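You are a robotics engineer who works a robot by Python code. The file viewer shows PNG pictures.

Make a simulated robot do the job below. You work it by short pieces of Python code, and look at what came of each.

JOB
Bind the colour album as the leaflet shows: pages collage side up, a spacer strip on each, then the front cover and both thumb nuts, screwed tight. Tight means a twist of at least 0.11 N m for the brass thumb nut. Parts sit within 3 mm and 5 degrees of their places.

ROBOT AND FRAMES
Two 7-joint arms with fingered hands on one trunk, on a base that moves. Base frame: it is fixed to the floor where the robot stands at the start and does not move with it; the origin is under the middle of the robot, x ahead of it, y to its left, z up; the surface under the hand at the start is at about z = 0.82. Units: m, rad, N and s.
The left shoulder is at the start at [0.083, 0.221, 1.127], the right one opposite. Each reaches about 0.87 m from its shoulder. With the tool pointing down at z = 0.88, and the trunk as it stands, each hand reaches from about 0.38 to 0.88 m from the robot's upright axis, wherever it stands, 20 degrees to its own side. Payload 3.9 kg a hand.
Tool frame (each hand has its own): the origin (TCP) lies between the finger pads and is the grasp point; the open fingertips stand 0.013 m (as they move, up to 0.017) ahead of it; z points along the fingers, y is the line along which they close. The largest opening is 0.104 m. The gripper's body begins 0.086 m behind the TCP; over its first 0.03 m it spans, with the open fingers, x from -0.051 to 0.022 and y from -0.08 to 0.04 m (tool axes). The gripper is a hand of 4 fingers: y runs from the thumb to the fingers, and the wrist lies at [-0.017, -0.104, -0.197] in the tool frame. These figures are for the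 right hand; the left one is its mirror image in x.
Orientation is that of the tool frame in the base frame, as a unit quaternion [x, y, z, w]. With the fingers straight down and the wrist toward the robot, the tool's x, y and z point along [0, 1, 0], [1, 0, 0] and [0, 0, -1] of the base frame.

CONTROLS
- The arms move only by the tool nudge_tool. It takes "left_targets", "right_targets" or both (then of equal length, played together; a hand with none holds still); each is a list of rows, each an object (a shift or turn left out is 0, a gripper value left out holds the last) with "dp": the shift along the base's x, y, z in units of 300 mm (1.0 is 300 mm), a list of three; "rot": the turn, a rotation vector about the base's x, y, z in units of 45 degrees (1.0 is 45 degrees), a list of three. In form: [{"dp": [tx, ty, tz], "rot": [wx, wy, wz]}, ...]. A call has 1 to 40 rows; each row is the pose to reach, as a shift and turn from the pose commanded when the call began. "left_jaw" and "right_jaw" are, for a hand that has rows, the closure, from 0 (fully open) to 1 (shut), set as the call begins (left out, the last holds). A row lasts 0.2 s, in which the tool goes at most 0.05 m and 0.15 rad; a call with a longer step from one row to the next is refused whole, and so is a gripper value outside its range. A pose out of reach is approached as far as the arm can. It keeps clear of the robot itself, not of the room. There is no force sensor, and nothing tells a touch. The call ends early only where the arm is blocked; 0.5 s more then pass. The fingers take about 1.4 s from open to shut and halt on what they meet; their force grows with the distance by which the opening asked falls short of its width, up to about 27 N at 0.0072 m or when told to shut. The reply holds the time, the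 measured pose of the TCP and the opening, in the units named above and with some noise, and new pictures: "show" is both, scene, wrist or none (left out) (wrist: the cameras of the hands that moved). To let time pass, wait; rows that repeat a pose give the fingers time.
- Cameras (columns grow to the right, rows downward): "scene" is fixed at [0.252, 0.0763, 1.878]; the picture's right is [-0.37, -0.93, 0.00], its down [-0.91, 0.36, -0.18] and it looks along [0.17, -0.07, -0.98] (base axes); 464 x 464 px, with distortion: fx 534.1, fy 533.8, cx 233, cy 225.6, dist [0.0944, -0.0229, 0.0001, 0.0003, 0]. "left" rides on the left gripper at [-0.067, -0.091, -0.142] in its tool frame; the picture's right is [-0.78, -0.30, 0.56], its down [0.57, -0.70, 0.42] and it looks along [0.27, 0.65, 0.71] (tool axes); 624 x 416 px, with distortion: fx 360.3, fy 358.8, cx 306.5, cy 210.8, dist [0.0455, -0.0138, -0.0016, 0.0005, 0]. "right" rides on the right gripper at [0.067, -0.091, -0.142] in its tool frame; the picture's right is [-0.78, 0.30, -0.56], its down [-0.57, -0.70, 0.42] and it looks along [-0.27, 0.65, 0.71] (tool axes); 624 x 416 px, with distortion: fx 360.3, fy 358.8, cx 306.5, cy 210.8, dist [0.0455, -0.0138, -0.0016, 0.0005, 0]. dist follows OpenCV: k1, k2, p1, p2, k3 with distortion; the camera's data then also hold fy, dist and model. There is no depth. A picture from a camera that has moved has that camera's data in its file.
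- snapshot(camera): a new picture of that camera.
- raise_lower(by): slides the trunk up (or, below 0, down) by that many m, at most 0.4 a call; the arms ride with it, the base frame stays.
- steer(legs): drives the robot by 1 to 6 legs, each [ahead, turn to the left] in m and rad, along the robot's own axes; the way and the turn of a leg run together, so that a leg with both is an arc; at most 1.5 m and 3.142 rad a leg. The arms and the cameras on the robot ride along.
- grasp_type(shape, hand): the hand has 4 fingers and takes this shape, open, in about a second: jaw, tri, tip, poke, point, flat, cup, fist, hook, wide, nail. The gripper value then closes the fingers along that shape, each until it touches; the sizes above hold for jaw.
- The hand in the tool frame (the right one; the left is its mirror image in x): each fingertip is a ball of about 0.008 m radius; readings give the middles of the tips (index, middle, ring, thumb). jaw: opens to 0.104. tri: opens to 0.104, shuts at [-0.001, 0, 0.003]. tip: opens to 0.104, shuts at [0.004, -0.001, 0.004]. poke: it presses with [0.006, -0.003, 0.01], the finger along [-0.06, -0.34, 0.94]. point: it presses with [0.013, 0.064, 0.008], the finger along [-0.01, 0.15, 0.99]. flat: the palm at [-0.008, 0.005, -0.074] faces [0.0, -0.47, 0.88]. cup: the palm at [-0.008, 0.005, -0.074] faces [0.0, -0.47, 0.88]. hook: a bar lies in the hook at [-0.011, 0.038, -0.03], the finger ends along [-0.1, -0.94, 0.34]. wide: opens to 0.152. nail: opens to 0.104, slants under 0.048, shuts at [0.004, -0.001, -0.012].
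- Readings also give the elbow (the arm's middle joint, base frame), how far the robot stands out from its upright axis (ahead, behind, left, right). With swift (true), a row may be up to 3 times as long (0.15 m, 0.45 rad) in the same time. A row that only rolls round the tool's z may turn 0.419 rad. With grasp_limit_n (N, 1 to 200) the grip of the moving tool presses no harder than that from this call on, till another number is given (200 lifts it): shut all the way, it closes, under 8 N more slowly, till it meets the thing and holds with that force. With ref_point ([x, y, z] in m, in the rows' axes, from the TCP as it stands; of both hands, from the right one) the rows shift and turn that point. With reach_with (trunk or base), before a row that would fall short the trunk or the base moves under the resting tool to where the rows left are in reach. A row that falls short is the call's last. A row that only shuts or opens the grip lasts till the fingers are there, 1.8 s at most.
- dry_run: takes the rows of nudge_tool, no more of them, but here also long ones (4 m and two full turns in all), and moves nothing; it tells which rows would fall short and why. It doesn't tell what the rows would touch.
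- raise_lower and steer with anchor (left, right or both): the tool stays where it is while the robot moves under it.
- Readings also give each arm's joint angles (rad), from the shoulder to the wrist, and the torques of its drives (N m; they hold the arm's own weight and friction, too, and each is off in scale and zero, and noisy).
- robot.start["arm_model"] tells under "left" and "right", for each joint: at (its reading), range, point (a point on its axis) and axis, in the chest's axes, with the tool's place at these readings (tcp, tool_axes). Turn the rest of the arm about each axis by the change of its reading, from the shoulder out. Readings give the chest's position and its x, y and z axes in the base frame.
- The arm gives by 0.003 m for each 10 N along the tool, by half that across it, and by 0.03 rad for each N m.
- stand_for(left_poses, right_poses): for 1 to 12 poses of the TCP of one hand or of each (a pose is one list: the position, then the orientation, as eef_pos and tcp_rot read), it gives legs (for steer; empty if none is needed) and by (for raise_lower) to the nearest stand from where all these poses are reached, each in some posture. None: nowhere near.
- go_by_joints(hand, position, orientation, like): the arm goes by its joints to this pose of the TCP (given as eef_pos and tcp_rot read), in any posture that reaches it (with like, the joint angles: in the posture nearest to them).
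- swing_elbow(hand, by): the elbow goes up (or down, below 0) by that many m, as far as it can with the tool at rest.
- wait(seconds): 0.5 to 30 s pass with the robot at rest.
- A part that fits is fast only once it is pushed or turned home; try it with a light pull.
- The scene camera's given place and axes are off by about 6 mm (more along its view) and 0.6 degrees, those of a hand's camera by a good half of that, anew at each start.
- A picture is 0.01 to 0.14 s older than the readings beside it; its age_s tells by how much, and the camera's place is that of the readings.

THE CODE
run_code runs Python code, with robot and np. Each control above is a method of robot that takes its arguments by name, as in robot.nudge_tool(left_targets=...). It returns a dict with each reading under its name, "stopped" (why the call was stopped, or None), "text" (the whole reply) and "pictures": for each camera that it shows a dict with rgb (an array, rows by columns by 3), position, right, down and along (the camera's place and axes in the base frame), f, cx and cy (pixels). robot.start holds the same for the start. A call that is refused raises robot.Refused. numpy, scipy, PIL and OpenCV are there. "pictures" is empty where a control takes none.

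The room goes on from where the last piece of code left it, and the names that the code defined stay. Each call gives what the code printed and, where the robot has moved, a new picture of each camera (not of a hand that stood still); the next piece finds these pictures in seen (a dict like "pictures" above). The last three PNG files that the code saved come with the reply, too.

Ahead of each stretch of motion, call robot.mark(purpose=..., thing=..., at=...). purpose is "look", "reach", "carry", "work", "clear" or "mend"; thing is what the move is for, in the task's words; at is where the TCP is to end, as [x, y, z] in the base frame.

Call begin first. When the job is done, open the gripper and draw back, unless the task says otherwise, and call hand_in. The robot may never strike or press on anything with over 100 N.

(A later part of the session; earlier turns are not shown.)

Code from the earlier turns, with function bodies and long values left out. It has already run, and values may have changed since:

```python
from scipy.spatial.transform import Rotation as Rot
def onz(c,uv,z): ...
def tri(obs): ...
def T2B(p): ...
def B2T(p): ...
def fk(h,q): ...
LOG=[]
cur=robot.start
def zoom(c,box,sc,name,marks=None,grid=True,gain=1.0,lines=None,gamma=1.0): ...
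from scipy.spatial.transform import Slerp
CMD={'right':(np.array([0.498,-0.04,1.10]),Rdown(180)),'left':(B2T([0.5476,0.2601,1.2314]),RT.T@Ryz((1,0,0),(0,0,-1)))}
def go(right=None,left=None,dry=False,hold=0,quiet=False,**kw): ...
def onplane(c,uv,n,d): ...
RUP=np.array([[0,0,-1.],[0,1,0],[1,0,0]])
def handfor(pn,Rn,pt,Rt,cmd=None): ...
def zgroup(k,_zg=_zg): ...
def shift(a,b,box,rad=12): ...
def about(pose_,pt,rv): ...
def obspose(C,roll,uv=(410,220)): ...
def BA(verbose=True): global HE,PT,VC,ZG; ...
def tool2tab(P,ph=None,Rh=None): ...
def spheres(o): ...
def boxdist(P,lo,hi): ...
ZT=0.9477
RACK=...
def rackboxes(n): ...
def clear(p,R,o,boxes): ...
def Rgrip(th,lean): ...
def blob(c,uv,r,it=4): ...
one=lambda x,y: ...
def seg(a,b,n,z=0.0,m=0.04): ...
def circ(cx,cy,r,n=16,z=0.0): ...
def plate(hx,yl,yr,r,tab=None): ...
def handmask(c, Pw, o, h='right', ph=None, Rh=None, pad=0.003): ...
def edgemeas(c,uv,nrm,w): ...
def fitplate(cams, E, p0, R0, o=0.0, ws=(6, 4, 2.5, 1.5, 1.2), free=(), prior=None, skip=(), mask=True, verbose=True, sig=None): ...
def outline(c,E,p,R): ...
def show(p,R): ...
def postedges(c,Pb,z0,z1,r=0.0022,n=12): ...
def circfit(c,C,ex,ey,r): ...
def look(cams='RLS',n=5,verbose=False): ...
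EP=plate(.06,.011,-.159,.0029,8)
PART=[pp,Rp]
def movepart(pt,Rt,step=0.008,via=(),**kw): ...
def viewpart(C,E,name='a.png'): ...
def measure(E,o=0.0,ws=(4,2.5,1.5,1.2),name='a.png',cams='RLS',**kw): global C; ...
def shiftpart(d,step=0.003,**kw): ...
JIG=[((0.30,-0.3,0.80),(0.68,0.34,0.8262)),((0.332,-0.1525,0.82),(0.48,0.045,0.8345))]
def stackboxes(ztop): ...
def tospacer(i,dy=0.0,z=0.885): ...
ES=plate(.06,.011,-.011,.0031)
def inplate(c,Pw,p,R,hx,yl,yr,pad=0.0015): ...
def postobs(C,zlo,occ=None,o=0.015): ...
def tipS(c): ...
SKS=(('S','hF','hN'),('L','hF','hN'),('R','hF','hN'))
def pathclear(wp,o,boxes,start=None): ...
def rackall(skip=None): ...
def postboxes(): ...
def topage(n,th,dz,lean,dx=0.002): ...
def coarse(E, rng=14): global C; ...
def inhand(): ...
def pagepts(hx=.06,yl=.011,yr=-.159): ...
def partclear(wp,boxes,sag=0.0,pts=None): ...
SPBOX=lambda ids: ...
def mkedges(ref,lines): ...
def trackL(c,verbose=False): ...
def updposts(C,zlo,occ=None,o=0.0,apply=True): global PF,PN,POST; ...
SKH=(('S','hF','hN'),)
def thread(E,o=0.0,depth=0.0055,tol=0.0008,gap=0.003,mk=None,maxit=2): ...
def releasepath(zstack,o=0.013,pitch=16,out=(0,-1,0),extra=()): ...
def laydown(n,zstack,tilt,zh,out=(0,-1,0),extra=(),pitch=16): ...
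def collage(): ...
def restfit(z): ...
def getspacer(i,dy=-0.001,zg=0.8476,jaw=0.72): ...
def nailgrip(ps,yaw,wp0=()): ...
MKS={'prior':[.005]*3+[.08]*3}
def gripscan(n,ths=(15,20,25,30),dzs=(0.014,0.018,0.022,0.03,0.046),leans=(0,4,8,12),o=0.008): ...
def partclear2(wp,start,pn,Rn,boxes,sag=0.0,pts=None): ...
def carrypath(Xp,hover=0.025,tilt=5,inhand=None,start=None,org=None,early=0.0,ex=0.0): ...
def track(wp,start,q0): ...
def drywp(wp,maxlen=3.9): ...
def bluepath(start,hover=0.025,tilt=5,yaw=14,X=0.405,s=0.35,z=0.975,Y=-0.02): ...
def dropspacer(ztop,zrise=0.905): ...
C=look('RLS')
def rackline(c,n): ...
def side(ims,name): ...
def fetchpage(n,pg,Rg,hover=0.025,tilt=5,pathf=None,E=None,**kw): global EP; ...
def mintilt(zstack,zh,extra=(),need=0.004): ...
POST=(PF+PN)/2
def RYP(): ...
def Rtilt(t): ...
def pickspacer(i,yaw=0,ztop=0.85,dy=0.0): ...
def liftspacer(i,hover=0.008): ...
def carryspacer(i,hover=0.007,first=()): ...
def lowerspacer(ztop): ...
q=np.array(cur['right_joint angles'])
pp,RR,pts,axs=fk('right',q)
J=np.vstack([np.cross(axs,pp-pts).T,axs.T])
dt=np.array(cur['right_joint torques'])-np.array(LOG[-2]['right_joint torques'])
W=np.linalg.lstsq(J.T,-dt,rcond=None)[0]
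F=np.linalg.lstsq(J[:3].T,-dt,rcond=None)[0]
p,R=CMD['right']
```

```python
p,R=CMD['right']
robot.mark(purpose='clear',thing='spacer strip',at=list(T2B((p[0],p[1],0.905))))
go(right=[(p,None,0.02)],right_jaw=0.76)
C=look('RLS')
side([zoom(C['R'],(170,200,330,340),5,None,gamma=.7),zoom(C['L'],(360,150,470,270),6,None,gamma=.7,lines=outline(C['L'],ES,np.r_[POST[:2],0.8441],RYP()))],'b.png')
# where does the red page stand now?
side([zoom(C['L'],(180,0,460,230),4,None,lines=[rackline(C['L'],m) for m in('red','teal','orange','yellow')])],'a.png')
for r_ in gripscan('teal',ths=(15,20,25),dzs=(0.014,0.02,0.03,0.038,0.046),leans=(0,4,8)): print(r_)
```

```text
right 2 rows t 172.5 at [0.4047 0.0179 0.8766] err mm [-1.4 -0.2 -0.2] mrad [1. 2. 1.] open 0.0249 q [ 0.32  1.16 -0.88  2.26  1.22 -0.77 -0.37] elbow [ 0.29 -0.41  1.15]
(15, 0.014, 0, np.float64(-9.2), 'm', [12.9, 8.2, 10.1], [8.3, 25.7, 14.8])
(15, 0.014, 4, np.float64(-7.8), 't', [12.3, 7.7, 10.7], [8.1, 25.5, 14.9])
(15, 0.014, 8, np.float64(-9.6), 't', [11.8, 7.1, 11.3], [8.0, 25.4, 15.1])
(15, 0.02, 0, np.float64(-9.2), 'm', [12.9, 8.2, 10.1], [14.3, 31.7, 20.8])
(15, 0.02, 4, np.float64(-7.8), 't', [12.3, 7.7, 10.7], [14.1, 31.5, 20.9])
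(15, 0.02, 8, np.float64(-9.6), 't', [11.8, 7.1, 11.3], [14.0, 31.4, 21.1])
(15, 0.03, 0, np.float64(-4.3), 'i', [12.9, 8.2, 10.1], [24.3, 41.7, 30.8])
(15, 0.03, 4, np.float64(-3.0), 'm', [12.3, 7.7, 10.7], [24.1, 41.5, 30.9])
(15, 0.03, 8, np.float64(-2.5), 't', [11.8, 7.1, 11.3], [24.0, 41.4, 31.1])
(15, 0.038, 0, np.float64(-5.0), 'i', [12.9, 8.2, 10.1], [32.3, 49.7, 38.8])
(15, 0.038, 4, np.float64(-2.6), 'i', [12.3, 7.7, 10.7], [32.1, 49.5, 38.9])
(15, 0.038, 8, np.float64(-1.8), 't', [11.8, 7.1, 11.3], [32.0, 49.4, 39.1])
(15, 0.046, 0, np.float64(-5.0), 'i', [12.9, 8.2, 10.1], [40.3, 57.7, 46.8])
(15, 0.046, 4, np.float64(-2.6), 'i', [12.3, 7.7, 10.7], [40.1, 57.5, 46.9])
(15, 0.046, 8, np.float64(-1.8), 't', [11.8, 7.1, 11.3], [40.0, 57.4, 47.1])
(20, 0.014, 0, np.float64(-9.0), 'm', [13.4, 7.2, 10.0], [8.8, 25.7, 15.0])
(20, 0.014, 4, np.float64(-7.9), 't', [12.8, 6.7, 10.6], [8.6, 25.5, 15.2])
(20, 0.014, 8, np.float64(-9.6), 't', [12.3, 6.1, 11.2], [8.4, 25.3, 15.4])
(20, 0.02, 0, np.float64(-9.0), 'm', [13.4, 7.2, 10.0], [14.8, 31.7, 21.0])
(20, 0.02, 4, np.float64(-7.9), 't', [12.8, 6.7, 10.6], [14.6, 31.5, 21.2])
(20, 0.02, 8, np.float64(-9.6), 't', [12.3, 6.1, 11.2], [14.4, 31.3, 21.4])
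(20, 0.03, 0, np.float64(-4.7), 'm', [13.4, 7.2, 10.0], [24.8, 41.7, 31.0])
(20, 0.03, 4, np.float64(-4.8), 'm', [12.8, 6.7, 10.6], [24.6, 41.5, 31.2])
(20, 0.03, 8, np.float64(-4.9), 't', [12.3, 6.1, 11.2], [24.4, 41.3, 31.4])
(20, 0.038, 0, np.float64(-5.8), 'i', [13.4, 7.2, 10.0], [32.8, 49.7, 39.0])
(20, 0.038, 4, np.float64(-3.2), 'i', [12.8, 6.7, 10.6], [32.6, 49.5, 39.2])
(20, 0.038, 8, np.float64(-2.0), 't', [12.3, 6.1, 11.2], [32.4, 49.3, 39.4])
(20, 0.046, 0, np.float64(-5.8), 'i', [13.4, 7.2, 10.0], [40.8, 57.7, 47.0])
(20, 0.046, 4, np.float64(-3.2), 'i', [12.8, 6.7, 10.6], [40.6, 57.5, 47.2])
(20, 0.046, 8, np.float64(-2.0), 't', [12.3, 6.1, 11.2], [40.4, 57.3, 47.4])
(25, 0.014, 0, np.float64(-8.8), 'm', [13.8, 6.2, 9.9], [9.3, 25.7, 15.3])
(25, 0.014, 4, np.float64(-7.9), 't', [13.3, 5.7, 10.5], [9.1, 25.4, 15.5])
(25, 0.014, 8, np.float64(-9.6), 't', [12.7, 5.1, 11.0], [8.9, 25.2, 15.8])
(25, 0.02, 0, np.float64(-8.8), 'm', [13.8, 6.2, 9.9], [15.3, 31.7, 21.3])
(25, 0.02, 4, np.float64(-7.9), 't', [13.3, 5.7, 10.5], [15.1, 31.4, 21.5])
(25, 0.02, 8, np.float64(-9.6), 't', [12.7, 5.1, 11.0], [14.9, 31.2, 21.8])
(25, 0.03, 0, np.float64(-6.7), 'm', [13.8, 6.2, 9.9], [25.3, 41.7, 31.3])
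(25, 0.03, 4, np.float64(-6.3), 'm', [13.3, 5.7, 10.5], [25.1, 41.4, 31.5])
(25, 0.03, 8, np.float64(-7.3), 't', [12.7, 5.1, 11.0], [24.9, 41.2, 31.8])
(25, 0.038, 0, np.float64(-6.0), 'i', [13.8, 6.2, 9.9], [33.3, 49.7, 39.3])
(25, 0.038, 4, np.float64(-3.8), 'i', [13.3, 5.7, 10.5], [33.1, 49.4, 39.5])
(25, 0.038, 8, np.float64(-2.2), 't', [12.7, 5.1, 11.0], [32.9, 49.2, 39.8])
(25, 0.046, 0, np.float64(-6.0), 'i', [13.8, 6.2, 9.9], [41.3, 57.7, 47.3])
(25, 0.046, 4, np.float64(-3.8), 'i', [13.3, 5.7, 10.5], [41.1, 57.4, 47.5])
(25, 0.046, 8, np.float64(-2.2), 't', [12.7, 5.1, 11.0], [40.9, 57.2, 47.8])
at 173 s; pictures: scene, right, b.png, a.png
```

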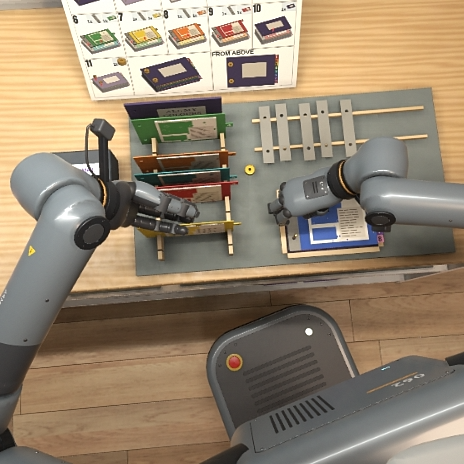

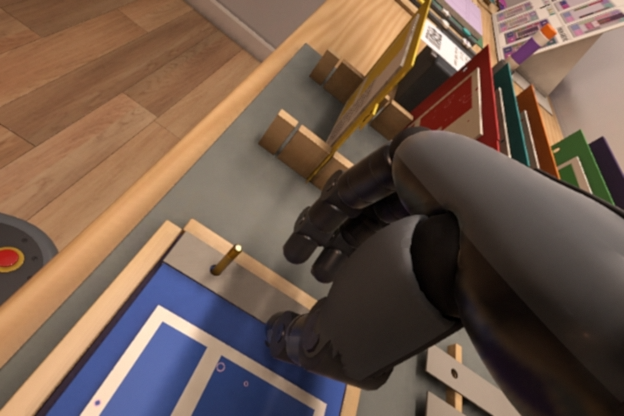

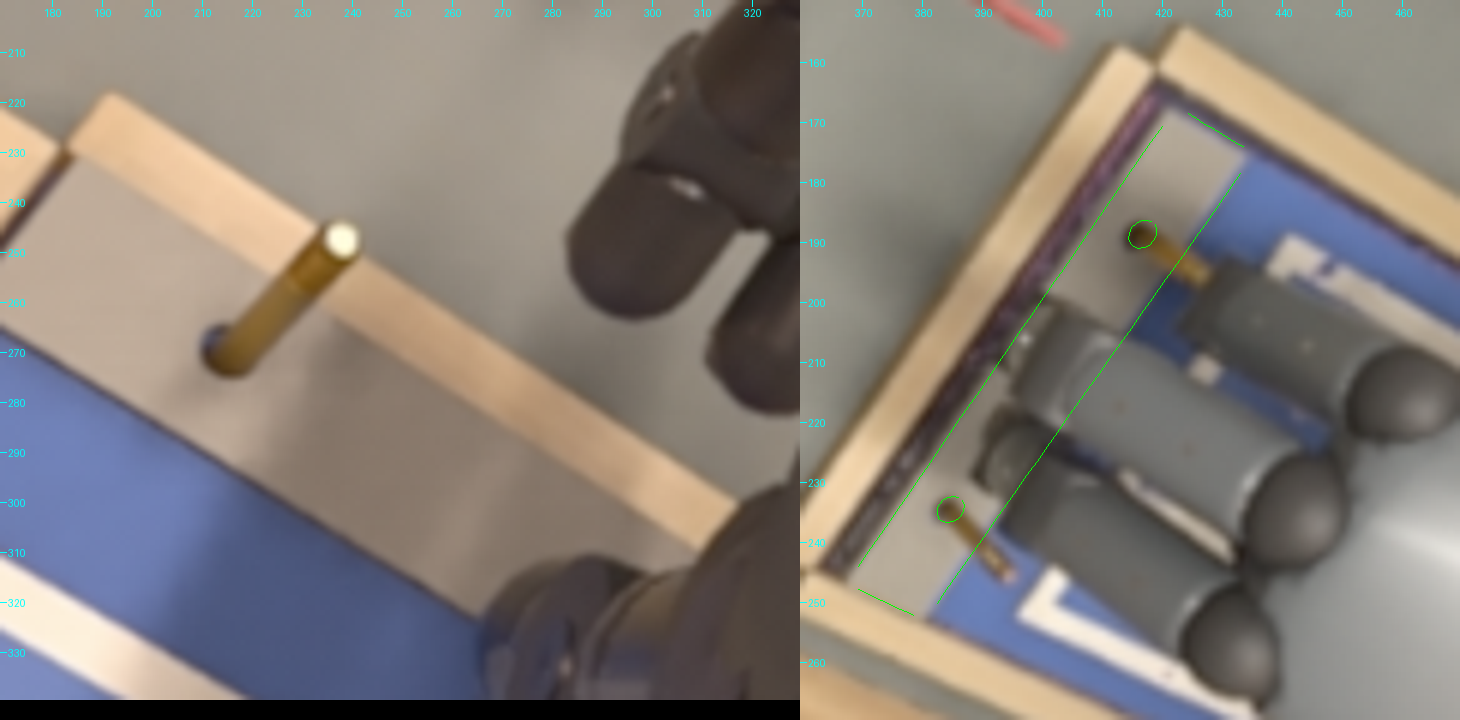

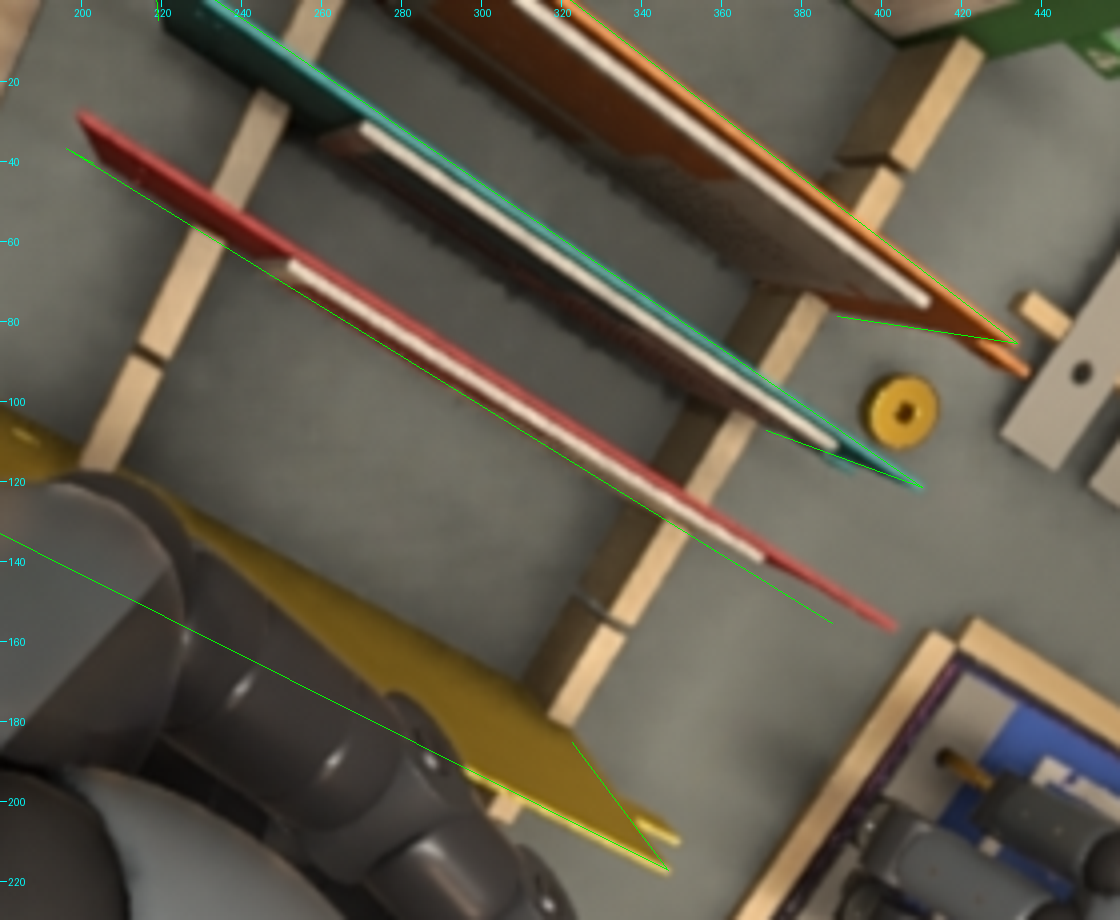

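```python
def rackX(c,uvs): return [np.round(B2T(onz(c,np.array([u]),ZT)[0]),4).tolist() for u in uvs]
print(rackX(C['L'],[(199,29),(403,157),(409,121),(433,85)]))
RACK['red']=(0.4605,1)
def gscan(n,ths,Ys,dzs,leans,dxs=(0.002,),o=0.006,top=25,mm=4.0):
    out=[];others=rackall(n)
    for th in ths:
        for ln in leans:
            Rg=Rgrip(th,ln)
            for Y0 in Ys:
                for dz in dzs:
                    for dx in dxs:
                        pg=np.array([RACK[n][0]+dx,Y0,ZT-dz])
                        tips=pg+np.array([[0.0065,0.008,0.003],[-0.0104,0.008,0.003],[-0.001,-0.009,0.0025]])@Rg.T
                        a=(tips[:,1]-0.136)*1e3;b=(ZT-tips[:,2])*1e3
                        if min(a.min(),b.min())<mm: continue
                        dc=np.hypot(max(0,16-a[2]),max(0,10-b[2])) if (a[2]<16 or b[2]<10) else -min(a[2]-16,b[2]-10)
                        c=min(clear(pg-Rg[:,2]*s,Rg,o,others) for s in (0,0.008,0.016))
                        c2=min(clear(pg+[0,0,s],Rg,0.0016,others) for s in (0,0.01,0.02,0.03,0.04))
                        out.append((round(c[0]*1e3,1),str(c[1]),round(c2[0]*1e3,1),str(c2[1]),'th',th,'lean',ln,Y0,dz,dx,np.round(a,1).tolist(),np.round(b,1).tolist(),'collage',round(float(dc),1)))
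    out.sort(key=lambda r:-min(r[0],r[2]));return out
res=gscan('teal',(30,40,50,60,70),(0.143,0.145,0.147,0.15,0.155),(0.006,0.008,0.010,0.013),(0,4,8))
for th in(30,40,50,60,70):
    for r_ in [r for r in res if r[5]==th][:4]: print(*r_)
```

```text
[[0.4613, 0.3065, 0.9477], [0.4618, 0.1228, 0.9477], [0.4884, 0.1372, 0.9477], [0.5205, 0.1371, 0.9477]]
-6.3 t -4.8 t th 30 lean 0 0.155 0.01 0.002 [24.8, 16.4, 20.7] [5.9, 20.5, 12.1] collage -2.1
-6.7 t -5.0 t th 30 lean 0 0.143 0.01 0.002 [12.8, 4.4, 8.7] [5.9, 20.5, 12.1] collage 7.3
-6.7 t -5.0 t th 30 lean 0 0.145 0.01 0.002 [14.8, 6.4, 10.7] [5.9, 20.5, 12.1] collage 5.3
-6.7 t -5.0 t th 30 lean 0 0.147 0.01 0.002 [16.8, 8.4, 12.7] [5.9, 20.5, 12.1] collage 3.3
-3.8 t -2.0 t th 40 lean 0 0.15 0.008 0.002 [20.5, 9.6, 15.3] [4.9, 17.9, 10.4] collage 0.7
-4.2 t -2.5 t th 40 lean 0 0.145 0.008 0.002 [15.5, 4.6, 10.3] [4.9, 17.9, 10.4] collage 5.7
-4.2 t -2.5 t th 40 lean 0 0.147 0.008 0.002 [17.5, 6.6, 12.3] [4.9, 17.9, 10.4] collage 3.7
-4.5 t -3.3 t th 40 lean 0 0.15 0.01 0.002 [20.5, 9.6, 15.3] [6.9, 19.9, 12.4] collage 0.7
-1.7 m -0.2 m th 50 lean 0 0.147 0.006 0.002 [17.9, 5.0, 11.8] [4.1, 15.0, 8.6] collage 4.4
-2.7 t -1.3 t th 50 lean 0 0.147 0.008 0.002 [17.9, 5.0, 11.8] [6.1, 17.0, 10.6] collage 4.2
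-3.5 m -2.4 m th 50 lean 0 0.15 0.006 0.002 [20.9, 8.0, 14.8] [4.1, 15.0, 8.6] collage 1.9
-3.5 m -2.4 m th 50 lean 0 0.15 0.008 0.002 [20.9, 8.0, 14.8] [6.1, 17.0, 10.6] collage 1.2
-2.4 m -0.6 m th 60 lean 4 0.15 0.006 0.002 [20.8, 6.2, 14.7] [4.9, 13.3, 9.2] collage 1.5
-3.0 m -1.7 m th 60 lean 4 0.155 0.006 0.002 [25.8, 11.2, 19.7] [4.9, 13.3, 9.2] collage 0.8
-3.4 t -1.9 t th 60 lean 4 0.15 0.008 0.002 [20.8, 6.2, 14.7] [6.9, 15.3, 11.2] collage 1.3
-3.6 t -2.1 t th 60 lean 8 0.15 0.006 0.002 [20.6, 5.9, 15.0] [4.4, 12.8, 9.7] collage 1.0
-1.9 m -0.2 m th 70 lean 4 0.15 0.006 0.002 [20.9, 5.1, 14.1] [6.1, 11.8, 9.3] collage 2.0
-1.9 m -0.3 m th 70 lean 4 0.155 0.006 0.002 [25.9, 10.1, 19.1] [6.1, 11.8, 9.3] collage 0.7
-2.9 t -1.3 t th 70 lean 4 0.15 0.008 0.002 [20.9, 5.1, 14.1] [8.1, 13.8, 11.3] collage 1.9
-2.9 t -1.3 t th 70 lean 4 0.155 0.008 0.002 [25.9, 10.1, 19.1] [8.1, 13.8, 11.3] collage -1.3
at 173 s; pictures: none, as the robot has not moved
```

```python
for th,ln,Y0,dz,dx in[(40,0,.147,.009,.002),(40,2,.147,.009,.002),(45,0,.148,.008,.002),(45,2,.148,.008,.002),(50,0,.149,.008,.002),(50,2,.149,.008,.0015),(45,3,.148,.008,.002)]:
    Rg=Rgrip(th,ln);pg=np.array([RACK['teal'][0]+dx,Y0,ZT-dz])
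    tips=pg+np.array([[0.0065,0.008,0.003],[-0.0104,0.008,0.003],[-0.001,-0.009,0.0025]])@Rg.T
    print(th,ln,Y0,dz,np.round((tips[:,1]-0.136)*1e3,1),np.round((ZT-tips[:,2])*1e3,1),[(m,[round(min(clear(pg-Rg[:,2]*s,Rg,o,rackboxes(m))[0] for s in(0,.008,.016))*1e3,1) for o in(0.006,0.0016)]) for m in('red','orange')])
def topage(n,th,dz,lean,dx=0.002,Y=0.1432,back=0.026):
    p,R=CMD['right'];Rg=Rgrip(th,lean);pg=np.array([RACK[n][0]+dx,Y,ZT-dz]);pre=pg-Rg[:,2]*back
    mid=Slerp([0,1],Rot.from_matrix([R,Rg]))(0.8).as_matrix()
    return [((p[0],p[1],0.905),R,0.02,1.5),((pre[0]*.8+p[0]*.2,0.07,0.96),mid,0.035),(pre,Rg,0.02)],pg,Rg
wp0,pg,Rg=topage('teal',45,0.008,2,Y=0.148)
print(pathclear(wp0,0.012,JIG+postboxes()+rackall()+stackboxes(0.846)))
w2=carrypath(RACK['teal'][0]+0.0005,start=(pg,Rg))
print([np.round(w[0],3).tolist() for w in w2])
print(drywp(wp0+[(pg,Rg,0.008)]+w2)[1][:300])
print(partclear2(w2,(pg,Rg),np.array([RACK['teal'][0],0.2925,ZT-.06]),RUP,postboxes(),sag=0.05))
print(partclear2(w2,(pg,Rg),np.array([RACK['teal'][0],0.2925,ZT-.06]),RUP,rackall('teal')[:-1],sag=0.0))
o_,q=track(wp0+[(pg,Rg,0.008)]+w2,None,cur['right_joint angles']);print([float(b) for a,b in o_],q)
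```

```text
40 0 0.147 0.009 [17.5  6.6 12.3] [ 5.9 18.9 11.4] [('red', [np.float64(-4.7), np.float64(-2.8)]), ('orange', [np.float64(-1.6), np.float64(-0.1)])]
40 2 0.147 0.009 [17.3  6.4 12.5] [ 5.8 18.7 11.6] [('red', [np.float64(-5.3), np.float64(-3.4)]), ('orange', [np.float64(-0.8), np.float64(0.6)])]
45 0 0.148 0.008 [18.7  6.8 13.1] [ 5.5 17.5 10.5] [('red', [np.float64(-3.3), np.float64(-1.8)]), ('orange', [np.float64(-2.3), np.float64(-0.7)])]
45 2 0.148 0.008 [18.5  6.6 13.3] [ 5.3 17.3 10.7] [('red', [np.float64(-4.0), np.float64(-2.3)]), ('orange', [np.float64(-1.6), np.float64(-0.0)])]
50 0 0.149 0.008 [19.9  7.  13.8] [ 6.1 17.  10.6] [('red', [np.float64(-2.6), np.float64(-1.1)]), ('orange', [np.float64(-2.9), np.float64(-1.6)])]
50 2 0.149 0.008 [19.7  6.8 14. ] [ 5.9 16.8 10.8] [('red', [np.float64(-3.8), np.float64(-2.3)]), ('orange', [np.float64(-1.8), np.float64(-0.5)])]
45 3 0.148 0.008 [18.4  6.5 13.4] [ 5.2 17.2 10.8] [('red', [np.float64(-4.4), np.float64(-2.7)]), ('orange', [np.float64(-1.2), np.float64(0.3)])]
(np.float64(3.9), 't', 15, 17)
[[0.49, 0.148, 0.97], [0.49, 0.148, 0.998], [0.49, -0.055, 1.006], [0.473, -0.103, 0.987], [0.458, -0.123, 0.936], [0.458, -0.123, 0.908]]
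every row is in reach
right fingertips at the last pose, as now bent (base frame): [[0.407, -0.247, 0.888], [0.39, -0.256, 0.888], [0.401, -0.313, 0.922], [0.4, -0.247, 0.929]]
[120. 120. 120. 120. 114.  87.  58.  49.  49.  47.  34.  17.   9.  18.  32.  26.  16.  14.  17.  20.  19.  16.  15.]
[27. 27. 27. 27. 27. 27. 27. 27. 27. 27. 33. 38. 47. 56. 65. 72. 75. 79. 84. 88. 89. 89. 90.]
[0.24, 0.21, 0.2, 0.2, 0.2, 0.2, 0.2, 0.2, 0.2, 0.2, 0.2, 0.21, 0.23, 0.26, 0.3, 0.35, 0.38, 0.41, 0.43, 0.44, 0.42, 0.39, 0.36, 0.31, 0.23, 0.16, 0.1, 0.05, 0.03, 0.03, 0.04, 0.06, 0.1, 0.16, 0.23, 0.31, 0.4, 0.49, 0.6, 0.57, 0.52, 0.5] [ 0.3371  1.2112 -0.6413  1.665   2.0295 -1.5022  1.374 ]
at 173 s; pictures: scene
```

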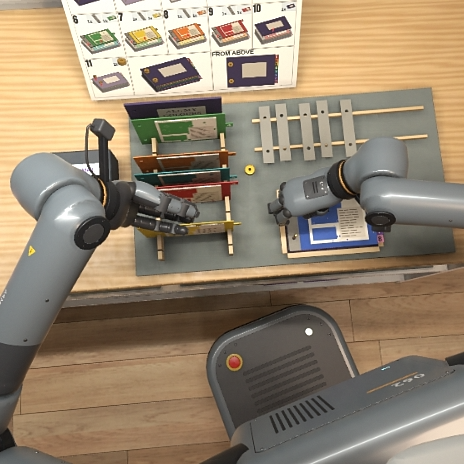

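```python
wp0[1]=((wp0[1][0][0],0.07,0.968),wp0[1][1],0.035)
robot.mark(purpose='reach',thing='teal page',at=list(T2B(pg)))
go(right=wp0,right_jaw=0.935,grasp_limit_n=200)
C=look('RLS')
side([zoom(C['R'],(150,140,450,400),3,None,gamma=.75,lines=[rackline(C['R'],m) for m in('red','teal','orange')]),zoom(C['L'],(330,60,480,200),5,None,lines=[rackline(C['L'],m) for m in('teal',)])],'a.png')
print(np.round(tool2tab(cur['right_fingertips']),4))
```

```text
right 17 rows t 176.4 at [0.4897 0.1312 0.958 ] err mm [ 0.1  1.6 -0.1] mrad [-3.  1.  1.] open 0.006 q [-0.12  0.24 -0.61  2.14 -0.1  -0.95  1.28] elbow [ 0.14 -0.25  0.99]
[[0.5003 0.1385 0.9615]
 [0.5    0.1263 0.9471]
 [0.4805 0.071  0.9744]
 [0.4779 0.1339 0.9556]]
at 176 s; pictures: scene, right, a.png
```

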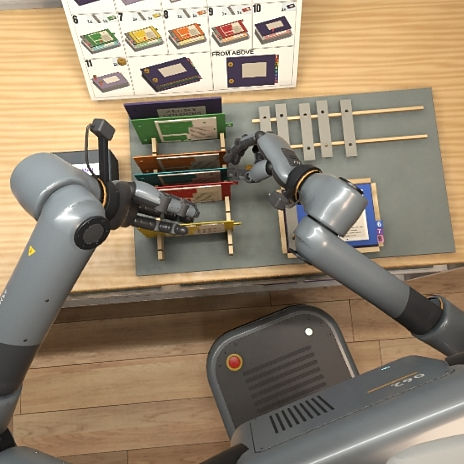

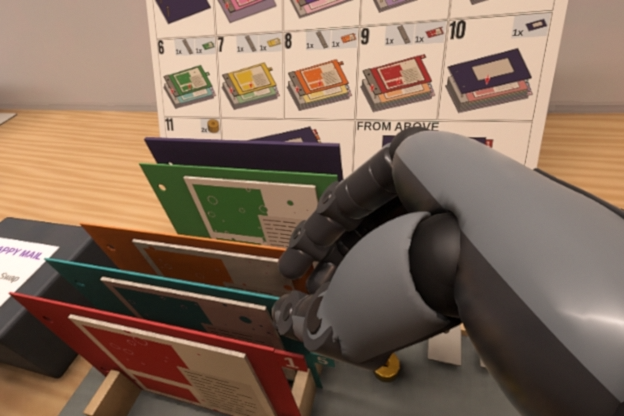

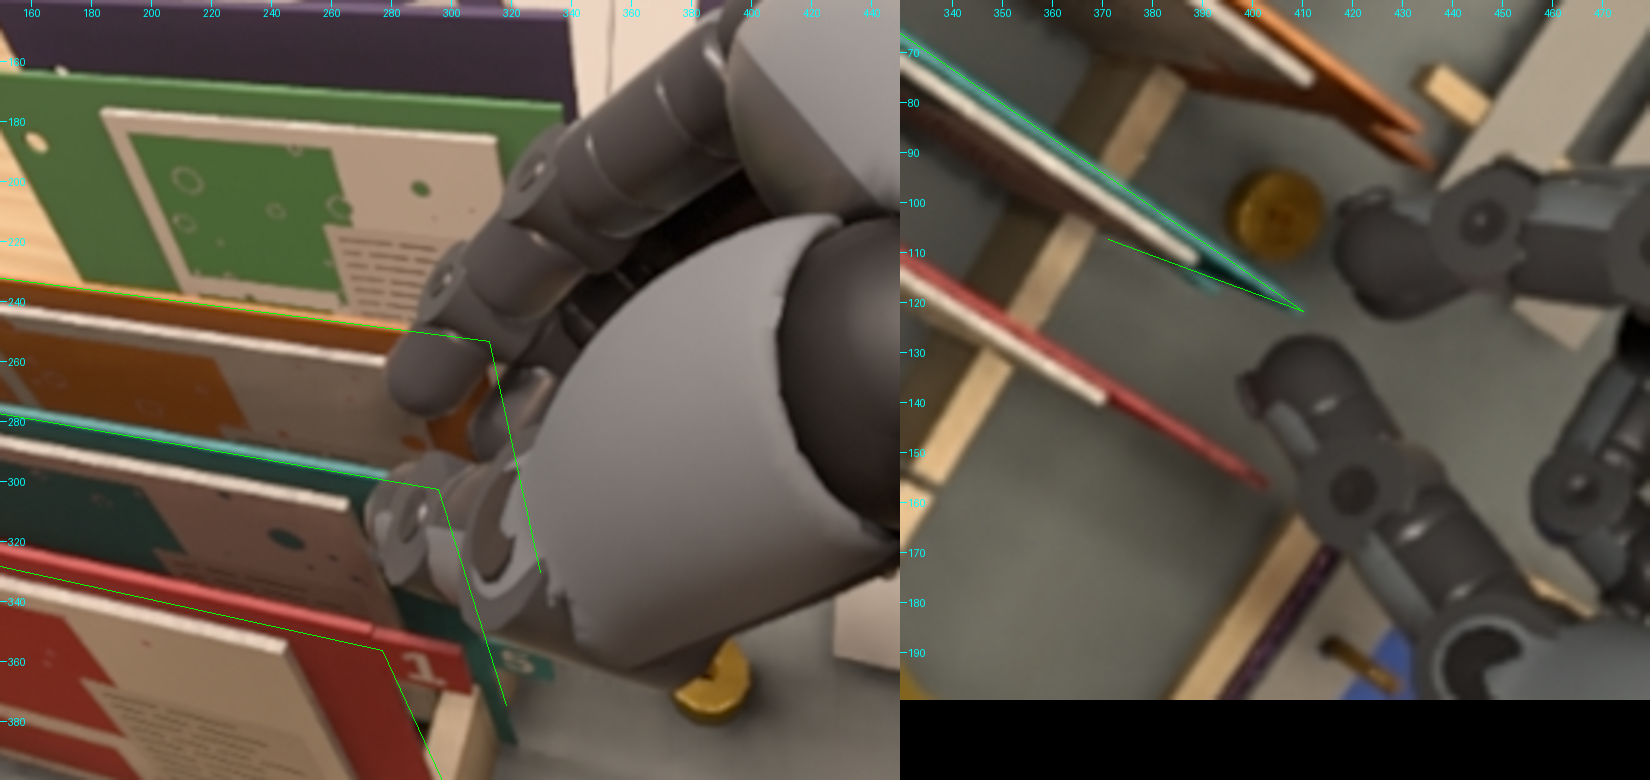

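```python
for a,b in(((304,356),(403.5,157)),((10,294),(199,29))):
    X,e=tri([(C['R'],np.array([a],float)[0]),(C['L'],np.array([b],float)[0])]);print(B2T(X),e)
side([zoom(C['R'],(0,270,330,416),4,None,gamma=.75)],'a.png')
```

```text
[0.4623 0.1237 0.9496] [array([-0.3,  0.5]), array([ 0.3, -0.1])]
[0.4621 0.3065 0.9474] [array([-1.2,  0.9]), array([ 0.7, -0.8])]
at 176 s; pictures: a.png
```

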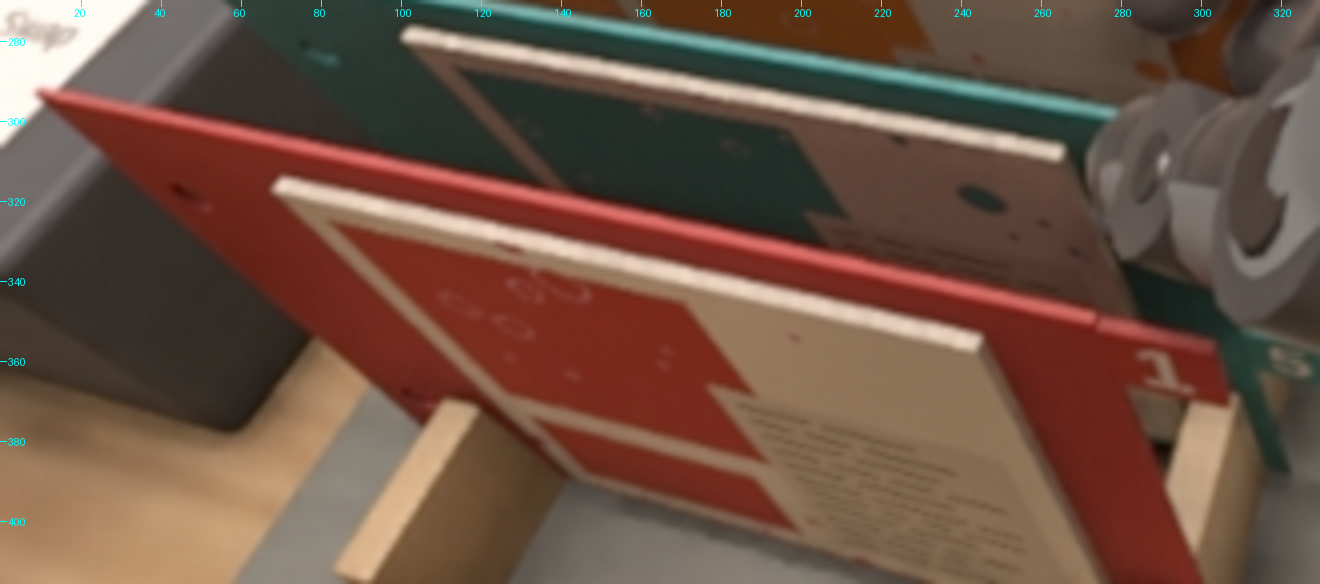

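```python
def hoverview():
    coarse(EP);measure(EP,ws=(6,4,2.5,1.5,1.2),skip=SKH)
    print(inhand())
    side([zoom(C['L'],(180,0,600,340),2.2,None,lines=outline(C['L'],EP,*PART)),zoom(C['S'],(260,150,410,280),5,None,lines=outline(C['S'],EP,*PART))],'b.png')
def carry2(start,hover,tilt,n='teal'):
    w=carrypath(RACK[n][0]+0.0005,hover,tilt,start=start);w[3]=(w[3][0]+[0,0,0.008],)+w[3][1:];return w
fetchpage('teal',pg,Rg,pathf=carry2,tilt=6)
hoverview()
```

```text
right 5 rows t 177.6 at [0.4906 0.1475 0.9402] err mm [ 0.1 -0.5  0.5] mrad [-1.  1. -2.] open 0.0059 q [-0.1   0.2  -0.63  2.06 -0.15 -0.9   1.3 ] elbow [ 0.14 -0.23  0.98]
[[0.0069, 0.0065, 0.004], [-0.0112, 0.0071, 0.0038], [-0.0306, -0.0075, -0.061], [-0.0012, -0.0047, 0.0017]]
right 23 rows t 184.1 at [ 0.4573 -0.1244  0.9099] err mm [-0.6 -1.3 -0.9] mrad [-1.  1.  0.] open 0.0 q [ 0.14  0.92 -0.24  1.68  1.72 -1.78  1.48] elbow [ 0.26 -0.39  1.1 ]
[[0.0069, 0.0065, 0.004], [-0.0108, 0.0048, 0.0033], [-0.0303, -0.0041, -0.0643], [-0.0006, -0.0054, 0.0016]]
coarse [(np.float64(319.9), np.float64(-6.0), np.float64(1.2), np.float64(0.0)), (np.float64(316.7), np.float64(-6.0), np.float64(0.0), np.float64(0.0))]
  trackL edges 194 of 224 med 0.05 post px change [-0.17  0.01]
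   R L:30 -0.08/0.23 F:28 0.06/0.34 N:29 1.05/0.77 R:6 0.02/0.04 hF:16 0.01/0.37 hN:16 0.14/0.22 [ 0.   0.6 -0.4 -1.3  0.3 -0.2]
   L L:30 -0.00/0.17 F:28 0.09/0.21 N:30 0.16/0.11 R:20 -0.14/0.04 hF:16 -0.01/0.26 hN:16 -0.14/0.54 
   S L:30 -0.09/0.10 F:26 0.10/0.38 N:30 -0.05/0.10 R:21 0.29/0.10 
pose [0.4    0.0199 0.8827] deg [-11.78   1.59   2.65] far-post mm [-5.28  0.77  9.32] near-post mm [-5.06 -1.9  11.78]
(array([0.0638, 0.0068, 0.144 ]), array([[ 0.7351,  0.6724,  0.0869],
       [ 0.0509,  0.073 , -0.996 ],
       [-0.6761,  0.7366,  0.0194]]))
at 184 s; pictures: scene, right, a.png, b.png
```

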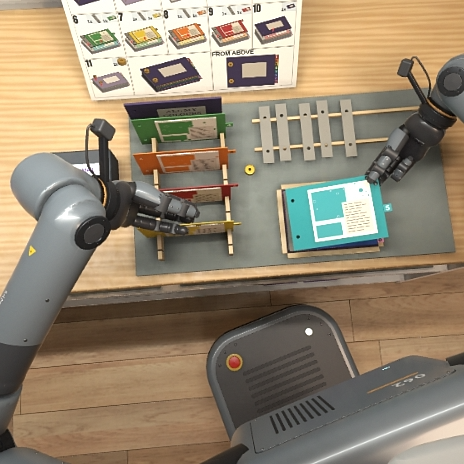

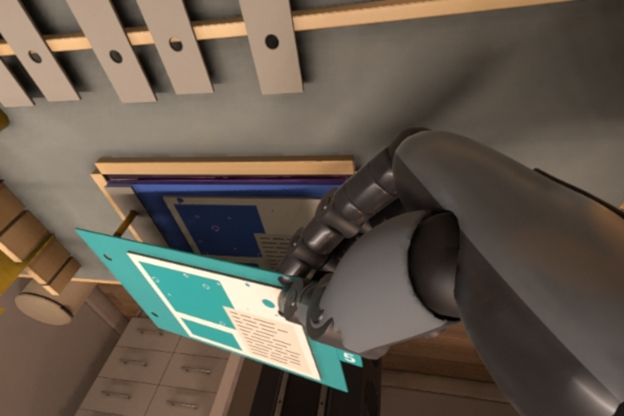

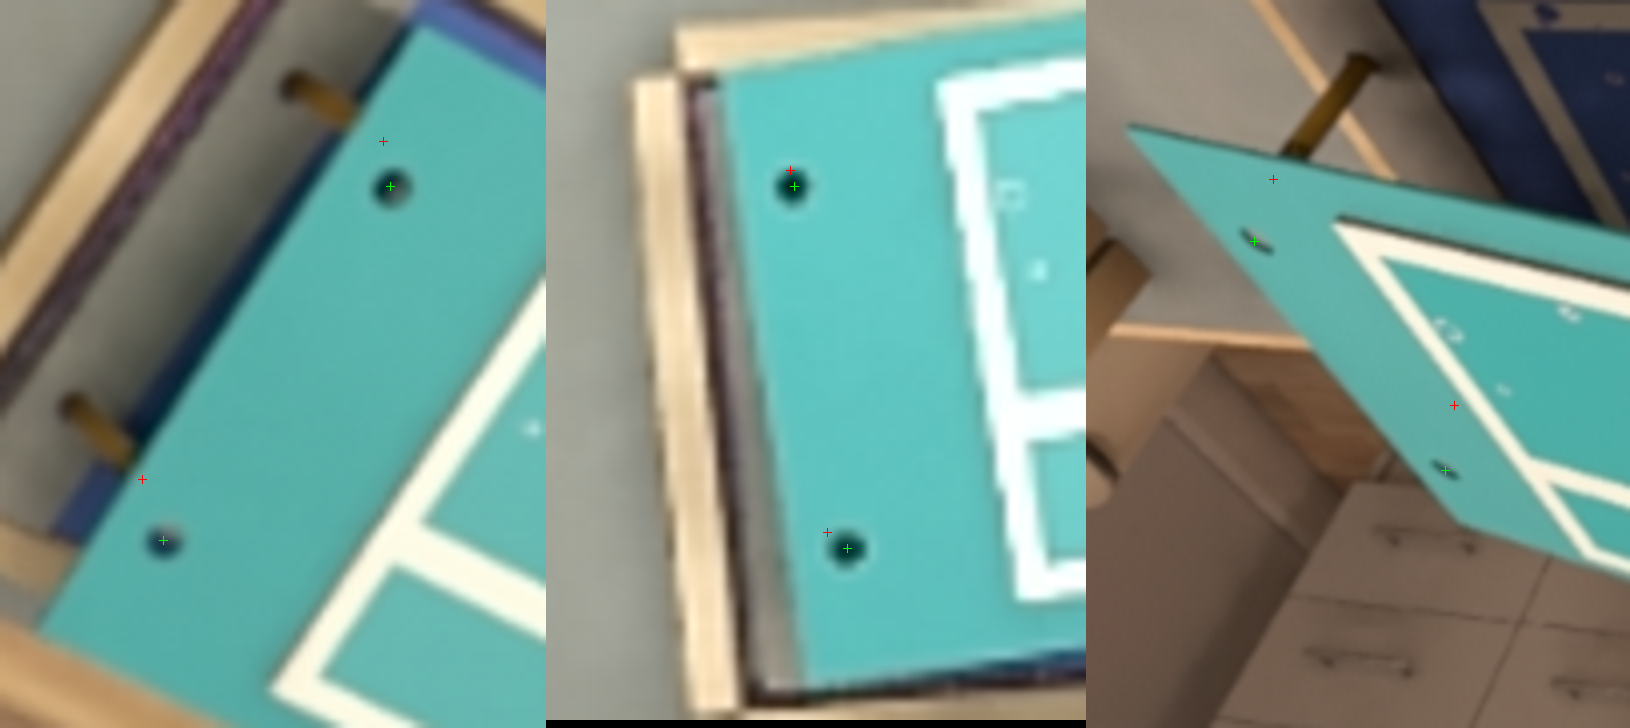

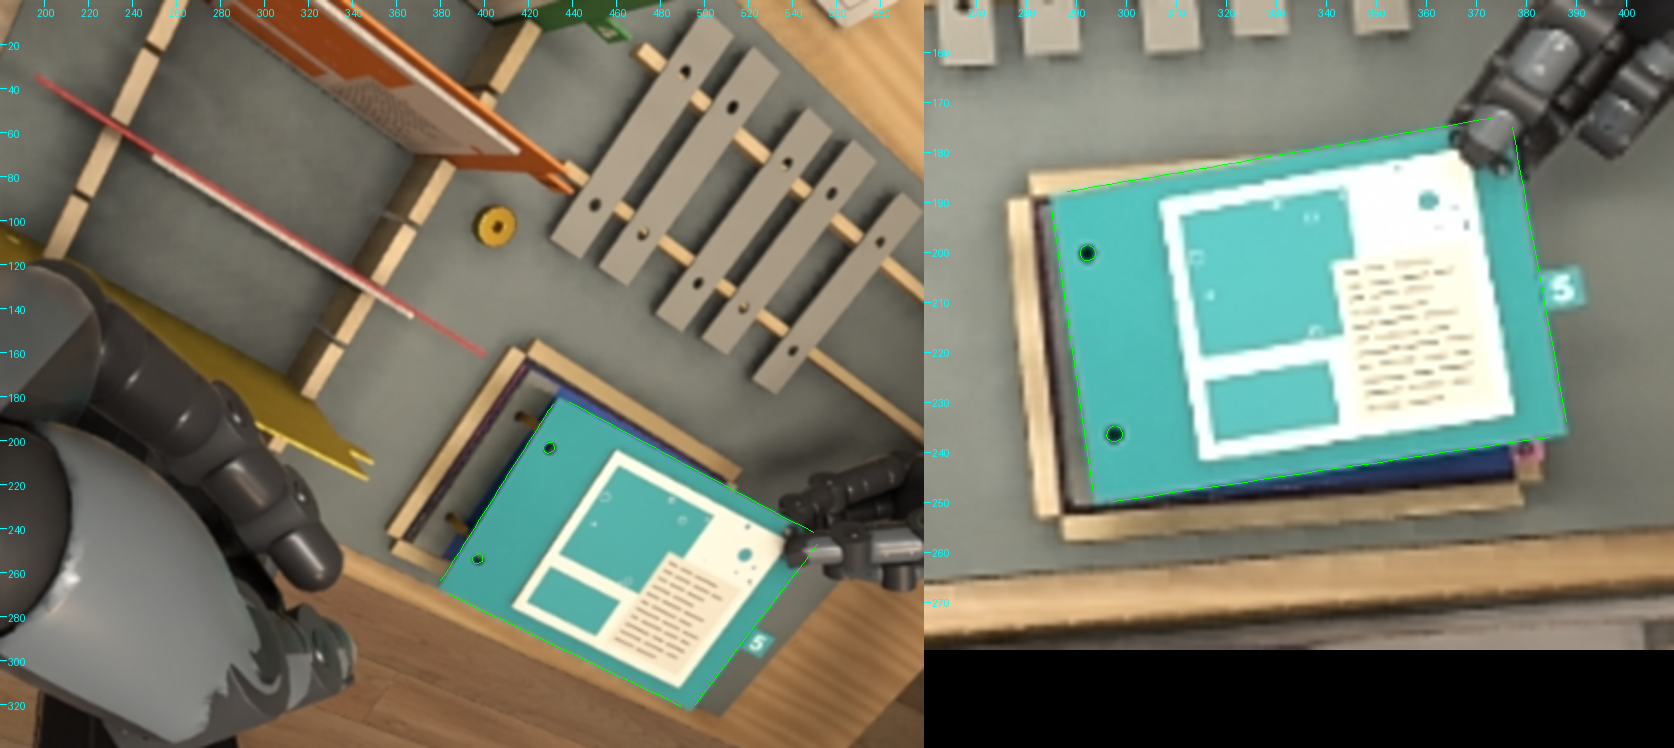

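```python
movepart(POST+[0,0,.0045],Rtilt(9))
measure(EP,skip=SKH,name=None);print(inhand()[0],cur['right_fingertips'])
thread(EP)
```

```text
right 3 rows t 185.0 at [ 0.456  -0.1253  0.8987] err mm [-0.6  0.6 -0.7] mrad [-1. -2.  2.] open 0.0 q [ 0.09  0.91 -0.22  1.68  1.71 -1.72  1.42] elbow [ 0.25 -0.39  1.09]
  trackL edges 195 of 224 med 0.04 post px change [-0.03 -0.07]
   R L:30 -0.03/0.14 F:27 -0.05/0.42 N:29 1.48/0.80 R:6 -0.00/0.04 hF:16 0.13/0.30 hN:16 0.19/0.27 [ 0.3  1.1 -0.  -2.1  1.1 -0.3]
   L L:30 -0.01/0.13 F:28 -0.02/0.26 N:30 0.04/0.09 R:20 -0.13/0.04 hF:16 -0.10/0.43 hN:16 0.03/0.54 
   S L:30 0.02/0.12 F:26 0.21/0.51 N:30 -0.13/0.11 R:20 0.20/0.10 
pose [0.405  0.0204 0.8761] deg [-8.98 -0.2   0.38] far-post mm [-0.27 -0.02  3.92] near-post mm [-0.15 -0.15  3.92]
[0.0626 0.0077 0.1428] [[0.0069, 0.0065, 0.004], [-0.0108, 0.0048, 0.0033], [-0.0303, -0.0041, -0.0643], [-0.0006, -0.0054, 0.0016]]
right 5 rows t 186.2 at [ 0.4564 -0.1254  0.89  ] err mm [-0.4  0.4  0.1] mrad [-0. -3.  4.] open 0.0 q [ 0.09  0.9  -0.23  1.66  1.7  -1.71  1.41] elbow [ 0.25 -0.39  1.09]
  expect z -5.5 [8.87, 13.12, 5.39, 2.27, 0.33, -0.05, -0.08]
  trackL edges 194 of 224 med 0.05 post px change [ 0.17 -0.12]
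   R L:30 -0.04/0.45 F:27 -0.11/0.42 N:30 1.05/0.84 R:7 -0.11/0.03 [-0.3  1.   0.  -1.9 -0.1  0.3]
   L L:30 0.01/0.08 F:28 -0.04/0.05 N:30 -0.01/0.47 R:20 -0.17/0.03 
   S L:30 -0.07/0.15 F:26 0.27/0.42 N:30 -0.12/0.13 R:20 0.27/0.12 
pose [0.405  0.0204 0.8678] deg [-9.07 -0.24  0.4 ] far-post mm [-0.24 -0.06 -4.32] near-post mm [-0.12 -0.23 -4.38]
at 186 s; pictures: scene, right, a.png
```

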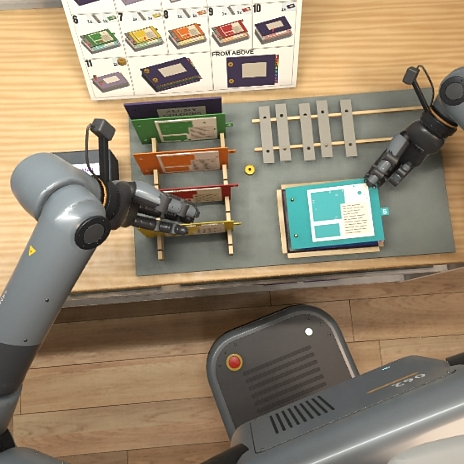

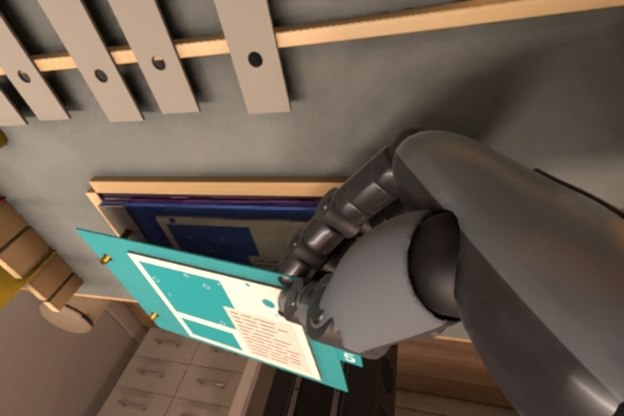

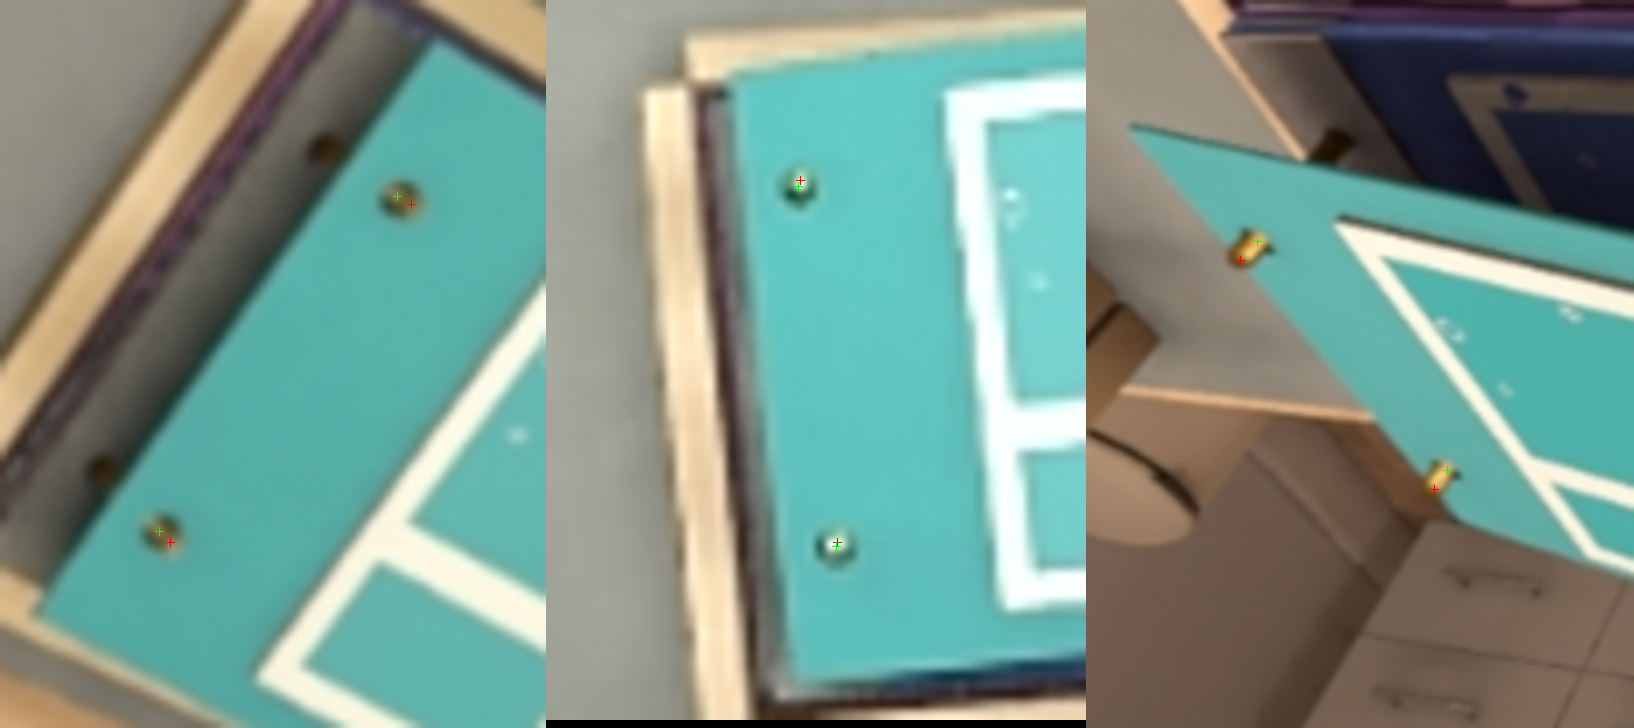

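```python
ZS=0.8441;t=mintilt(ZS,ZS+0.005);print(t)
laydown('teal page',ZS,t,ZS+0.005,out=(0.7,-1,0))
restfit(ZS+0.0016)
updposts(C,ZS+0.006)
```

```text
13.5
  clearance (np.float64(0.004776383998494487), np.str_('m'))
right 5 rows t 187.5 at [ 0.4568 -0.1254  0.8824] err mm [ 0.1 -1.2  0.1] mrad [ 3. -0.  2.] open 0.0 q [ 0.11  0.9  -0.27  1.67  1.66 -1.71  1.46] elbow [ 0.25 -0.39  1.09]
  lay-down z 0.8823 -> 0.8743 clear mid (np.float64(0.00462516191571849), np.str_('m')) end (np.float64(0.011206191683162794), np.str_('i'))
11 rows: every row is in reach
right fingertips at the last pose, as now bent (base frame): [[0.419, -0.29, 0.88], [0.403, -0.298, 0.883], [0.411, -0.357, 0.921], [0.412, -0.29, 0.893]]
right 11 rows t 191.9 at [ 0.4805 -0.1583  0.8895] err mm [-0.9  1.1  1.2] mrad [ 2.  4. -2.] open 0.0157 q [ 0.08  1.01 -0.26  1.81  1.49 -1.65  1.54] elbow [ 0.25 -0.41  1.12]
  trackL edges 195 of 224 med 0.05 post px change [-0.08  0.17]
   R L:28 0.20/1.03 F:30 -0.03/0.08 N:30 -0.03/0.18 R:9 -0.12/0.38 [-0.7  0.5  0.1 -0.5 -1.2  0.8]
   L L:30 -0.22/0.56 F:30 -0.08/0.06 N:30 -0.10/0.20 R:24 -0.03/0.45 
   S L:30 -0.06/0.07 F:24 -1.09/0.12 N:30 -0.58/0.12 R:23 -0.65/0.51 
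pose [0.4054 0.0219 0.8459] deg [-0.29  2.31  0.35] far-post mm [  0.13   1.43 -27.79] near-post mm [  0.3    1.36 -24.78]
resting page: centre off [  0.5   1.4 845.7] deg [-0.  -0.   0.3]
  posts [('R', 'F', [-0.78, -0.62], -1.0, 16), ('R', 'N', [-0.66, -0.75], -1.4, 8), ('L', 'F', [1.0, -0.06], -0.2, 16), ('L', 'N', [0.95, -0.31], -0.1, 12)] -> shift [0.16 0.68 0.71]
at 192 s; pictures: scene, right, a.png
```

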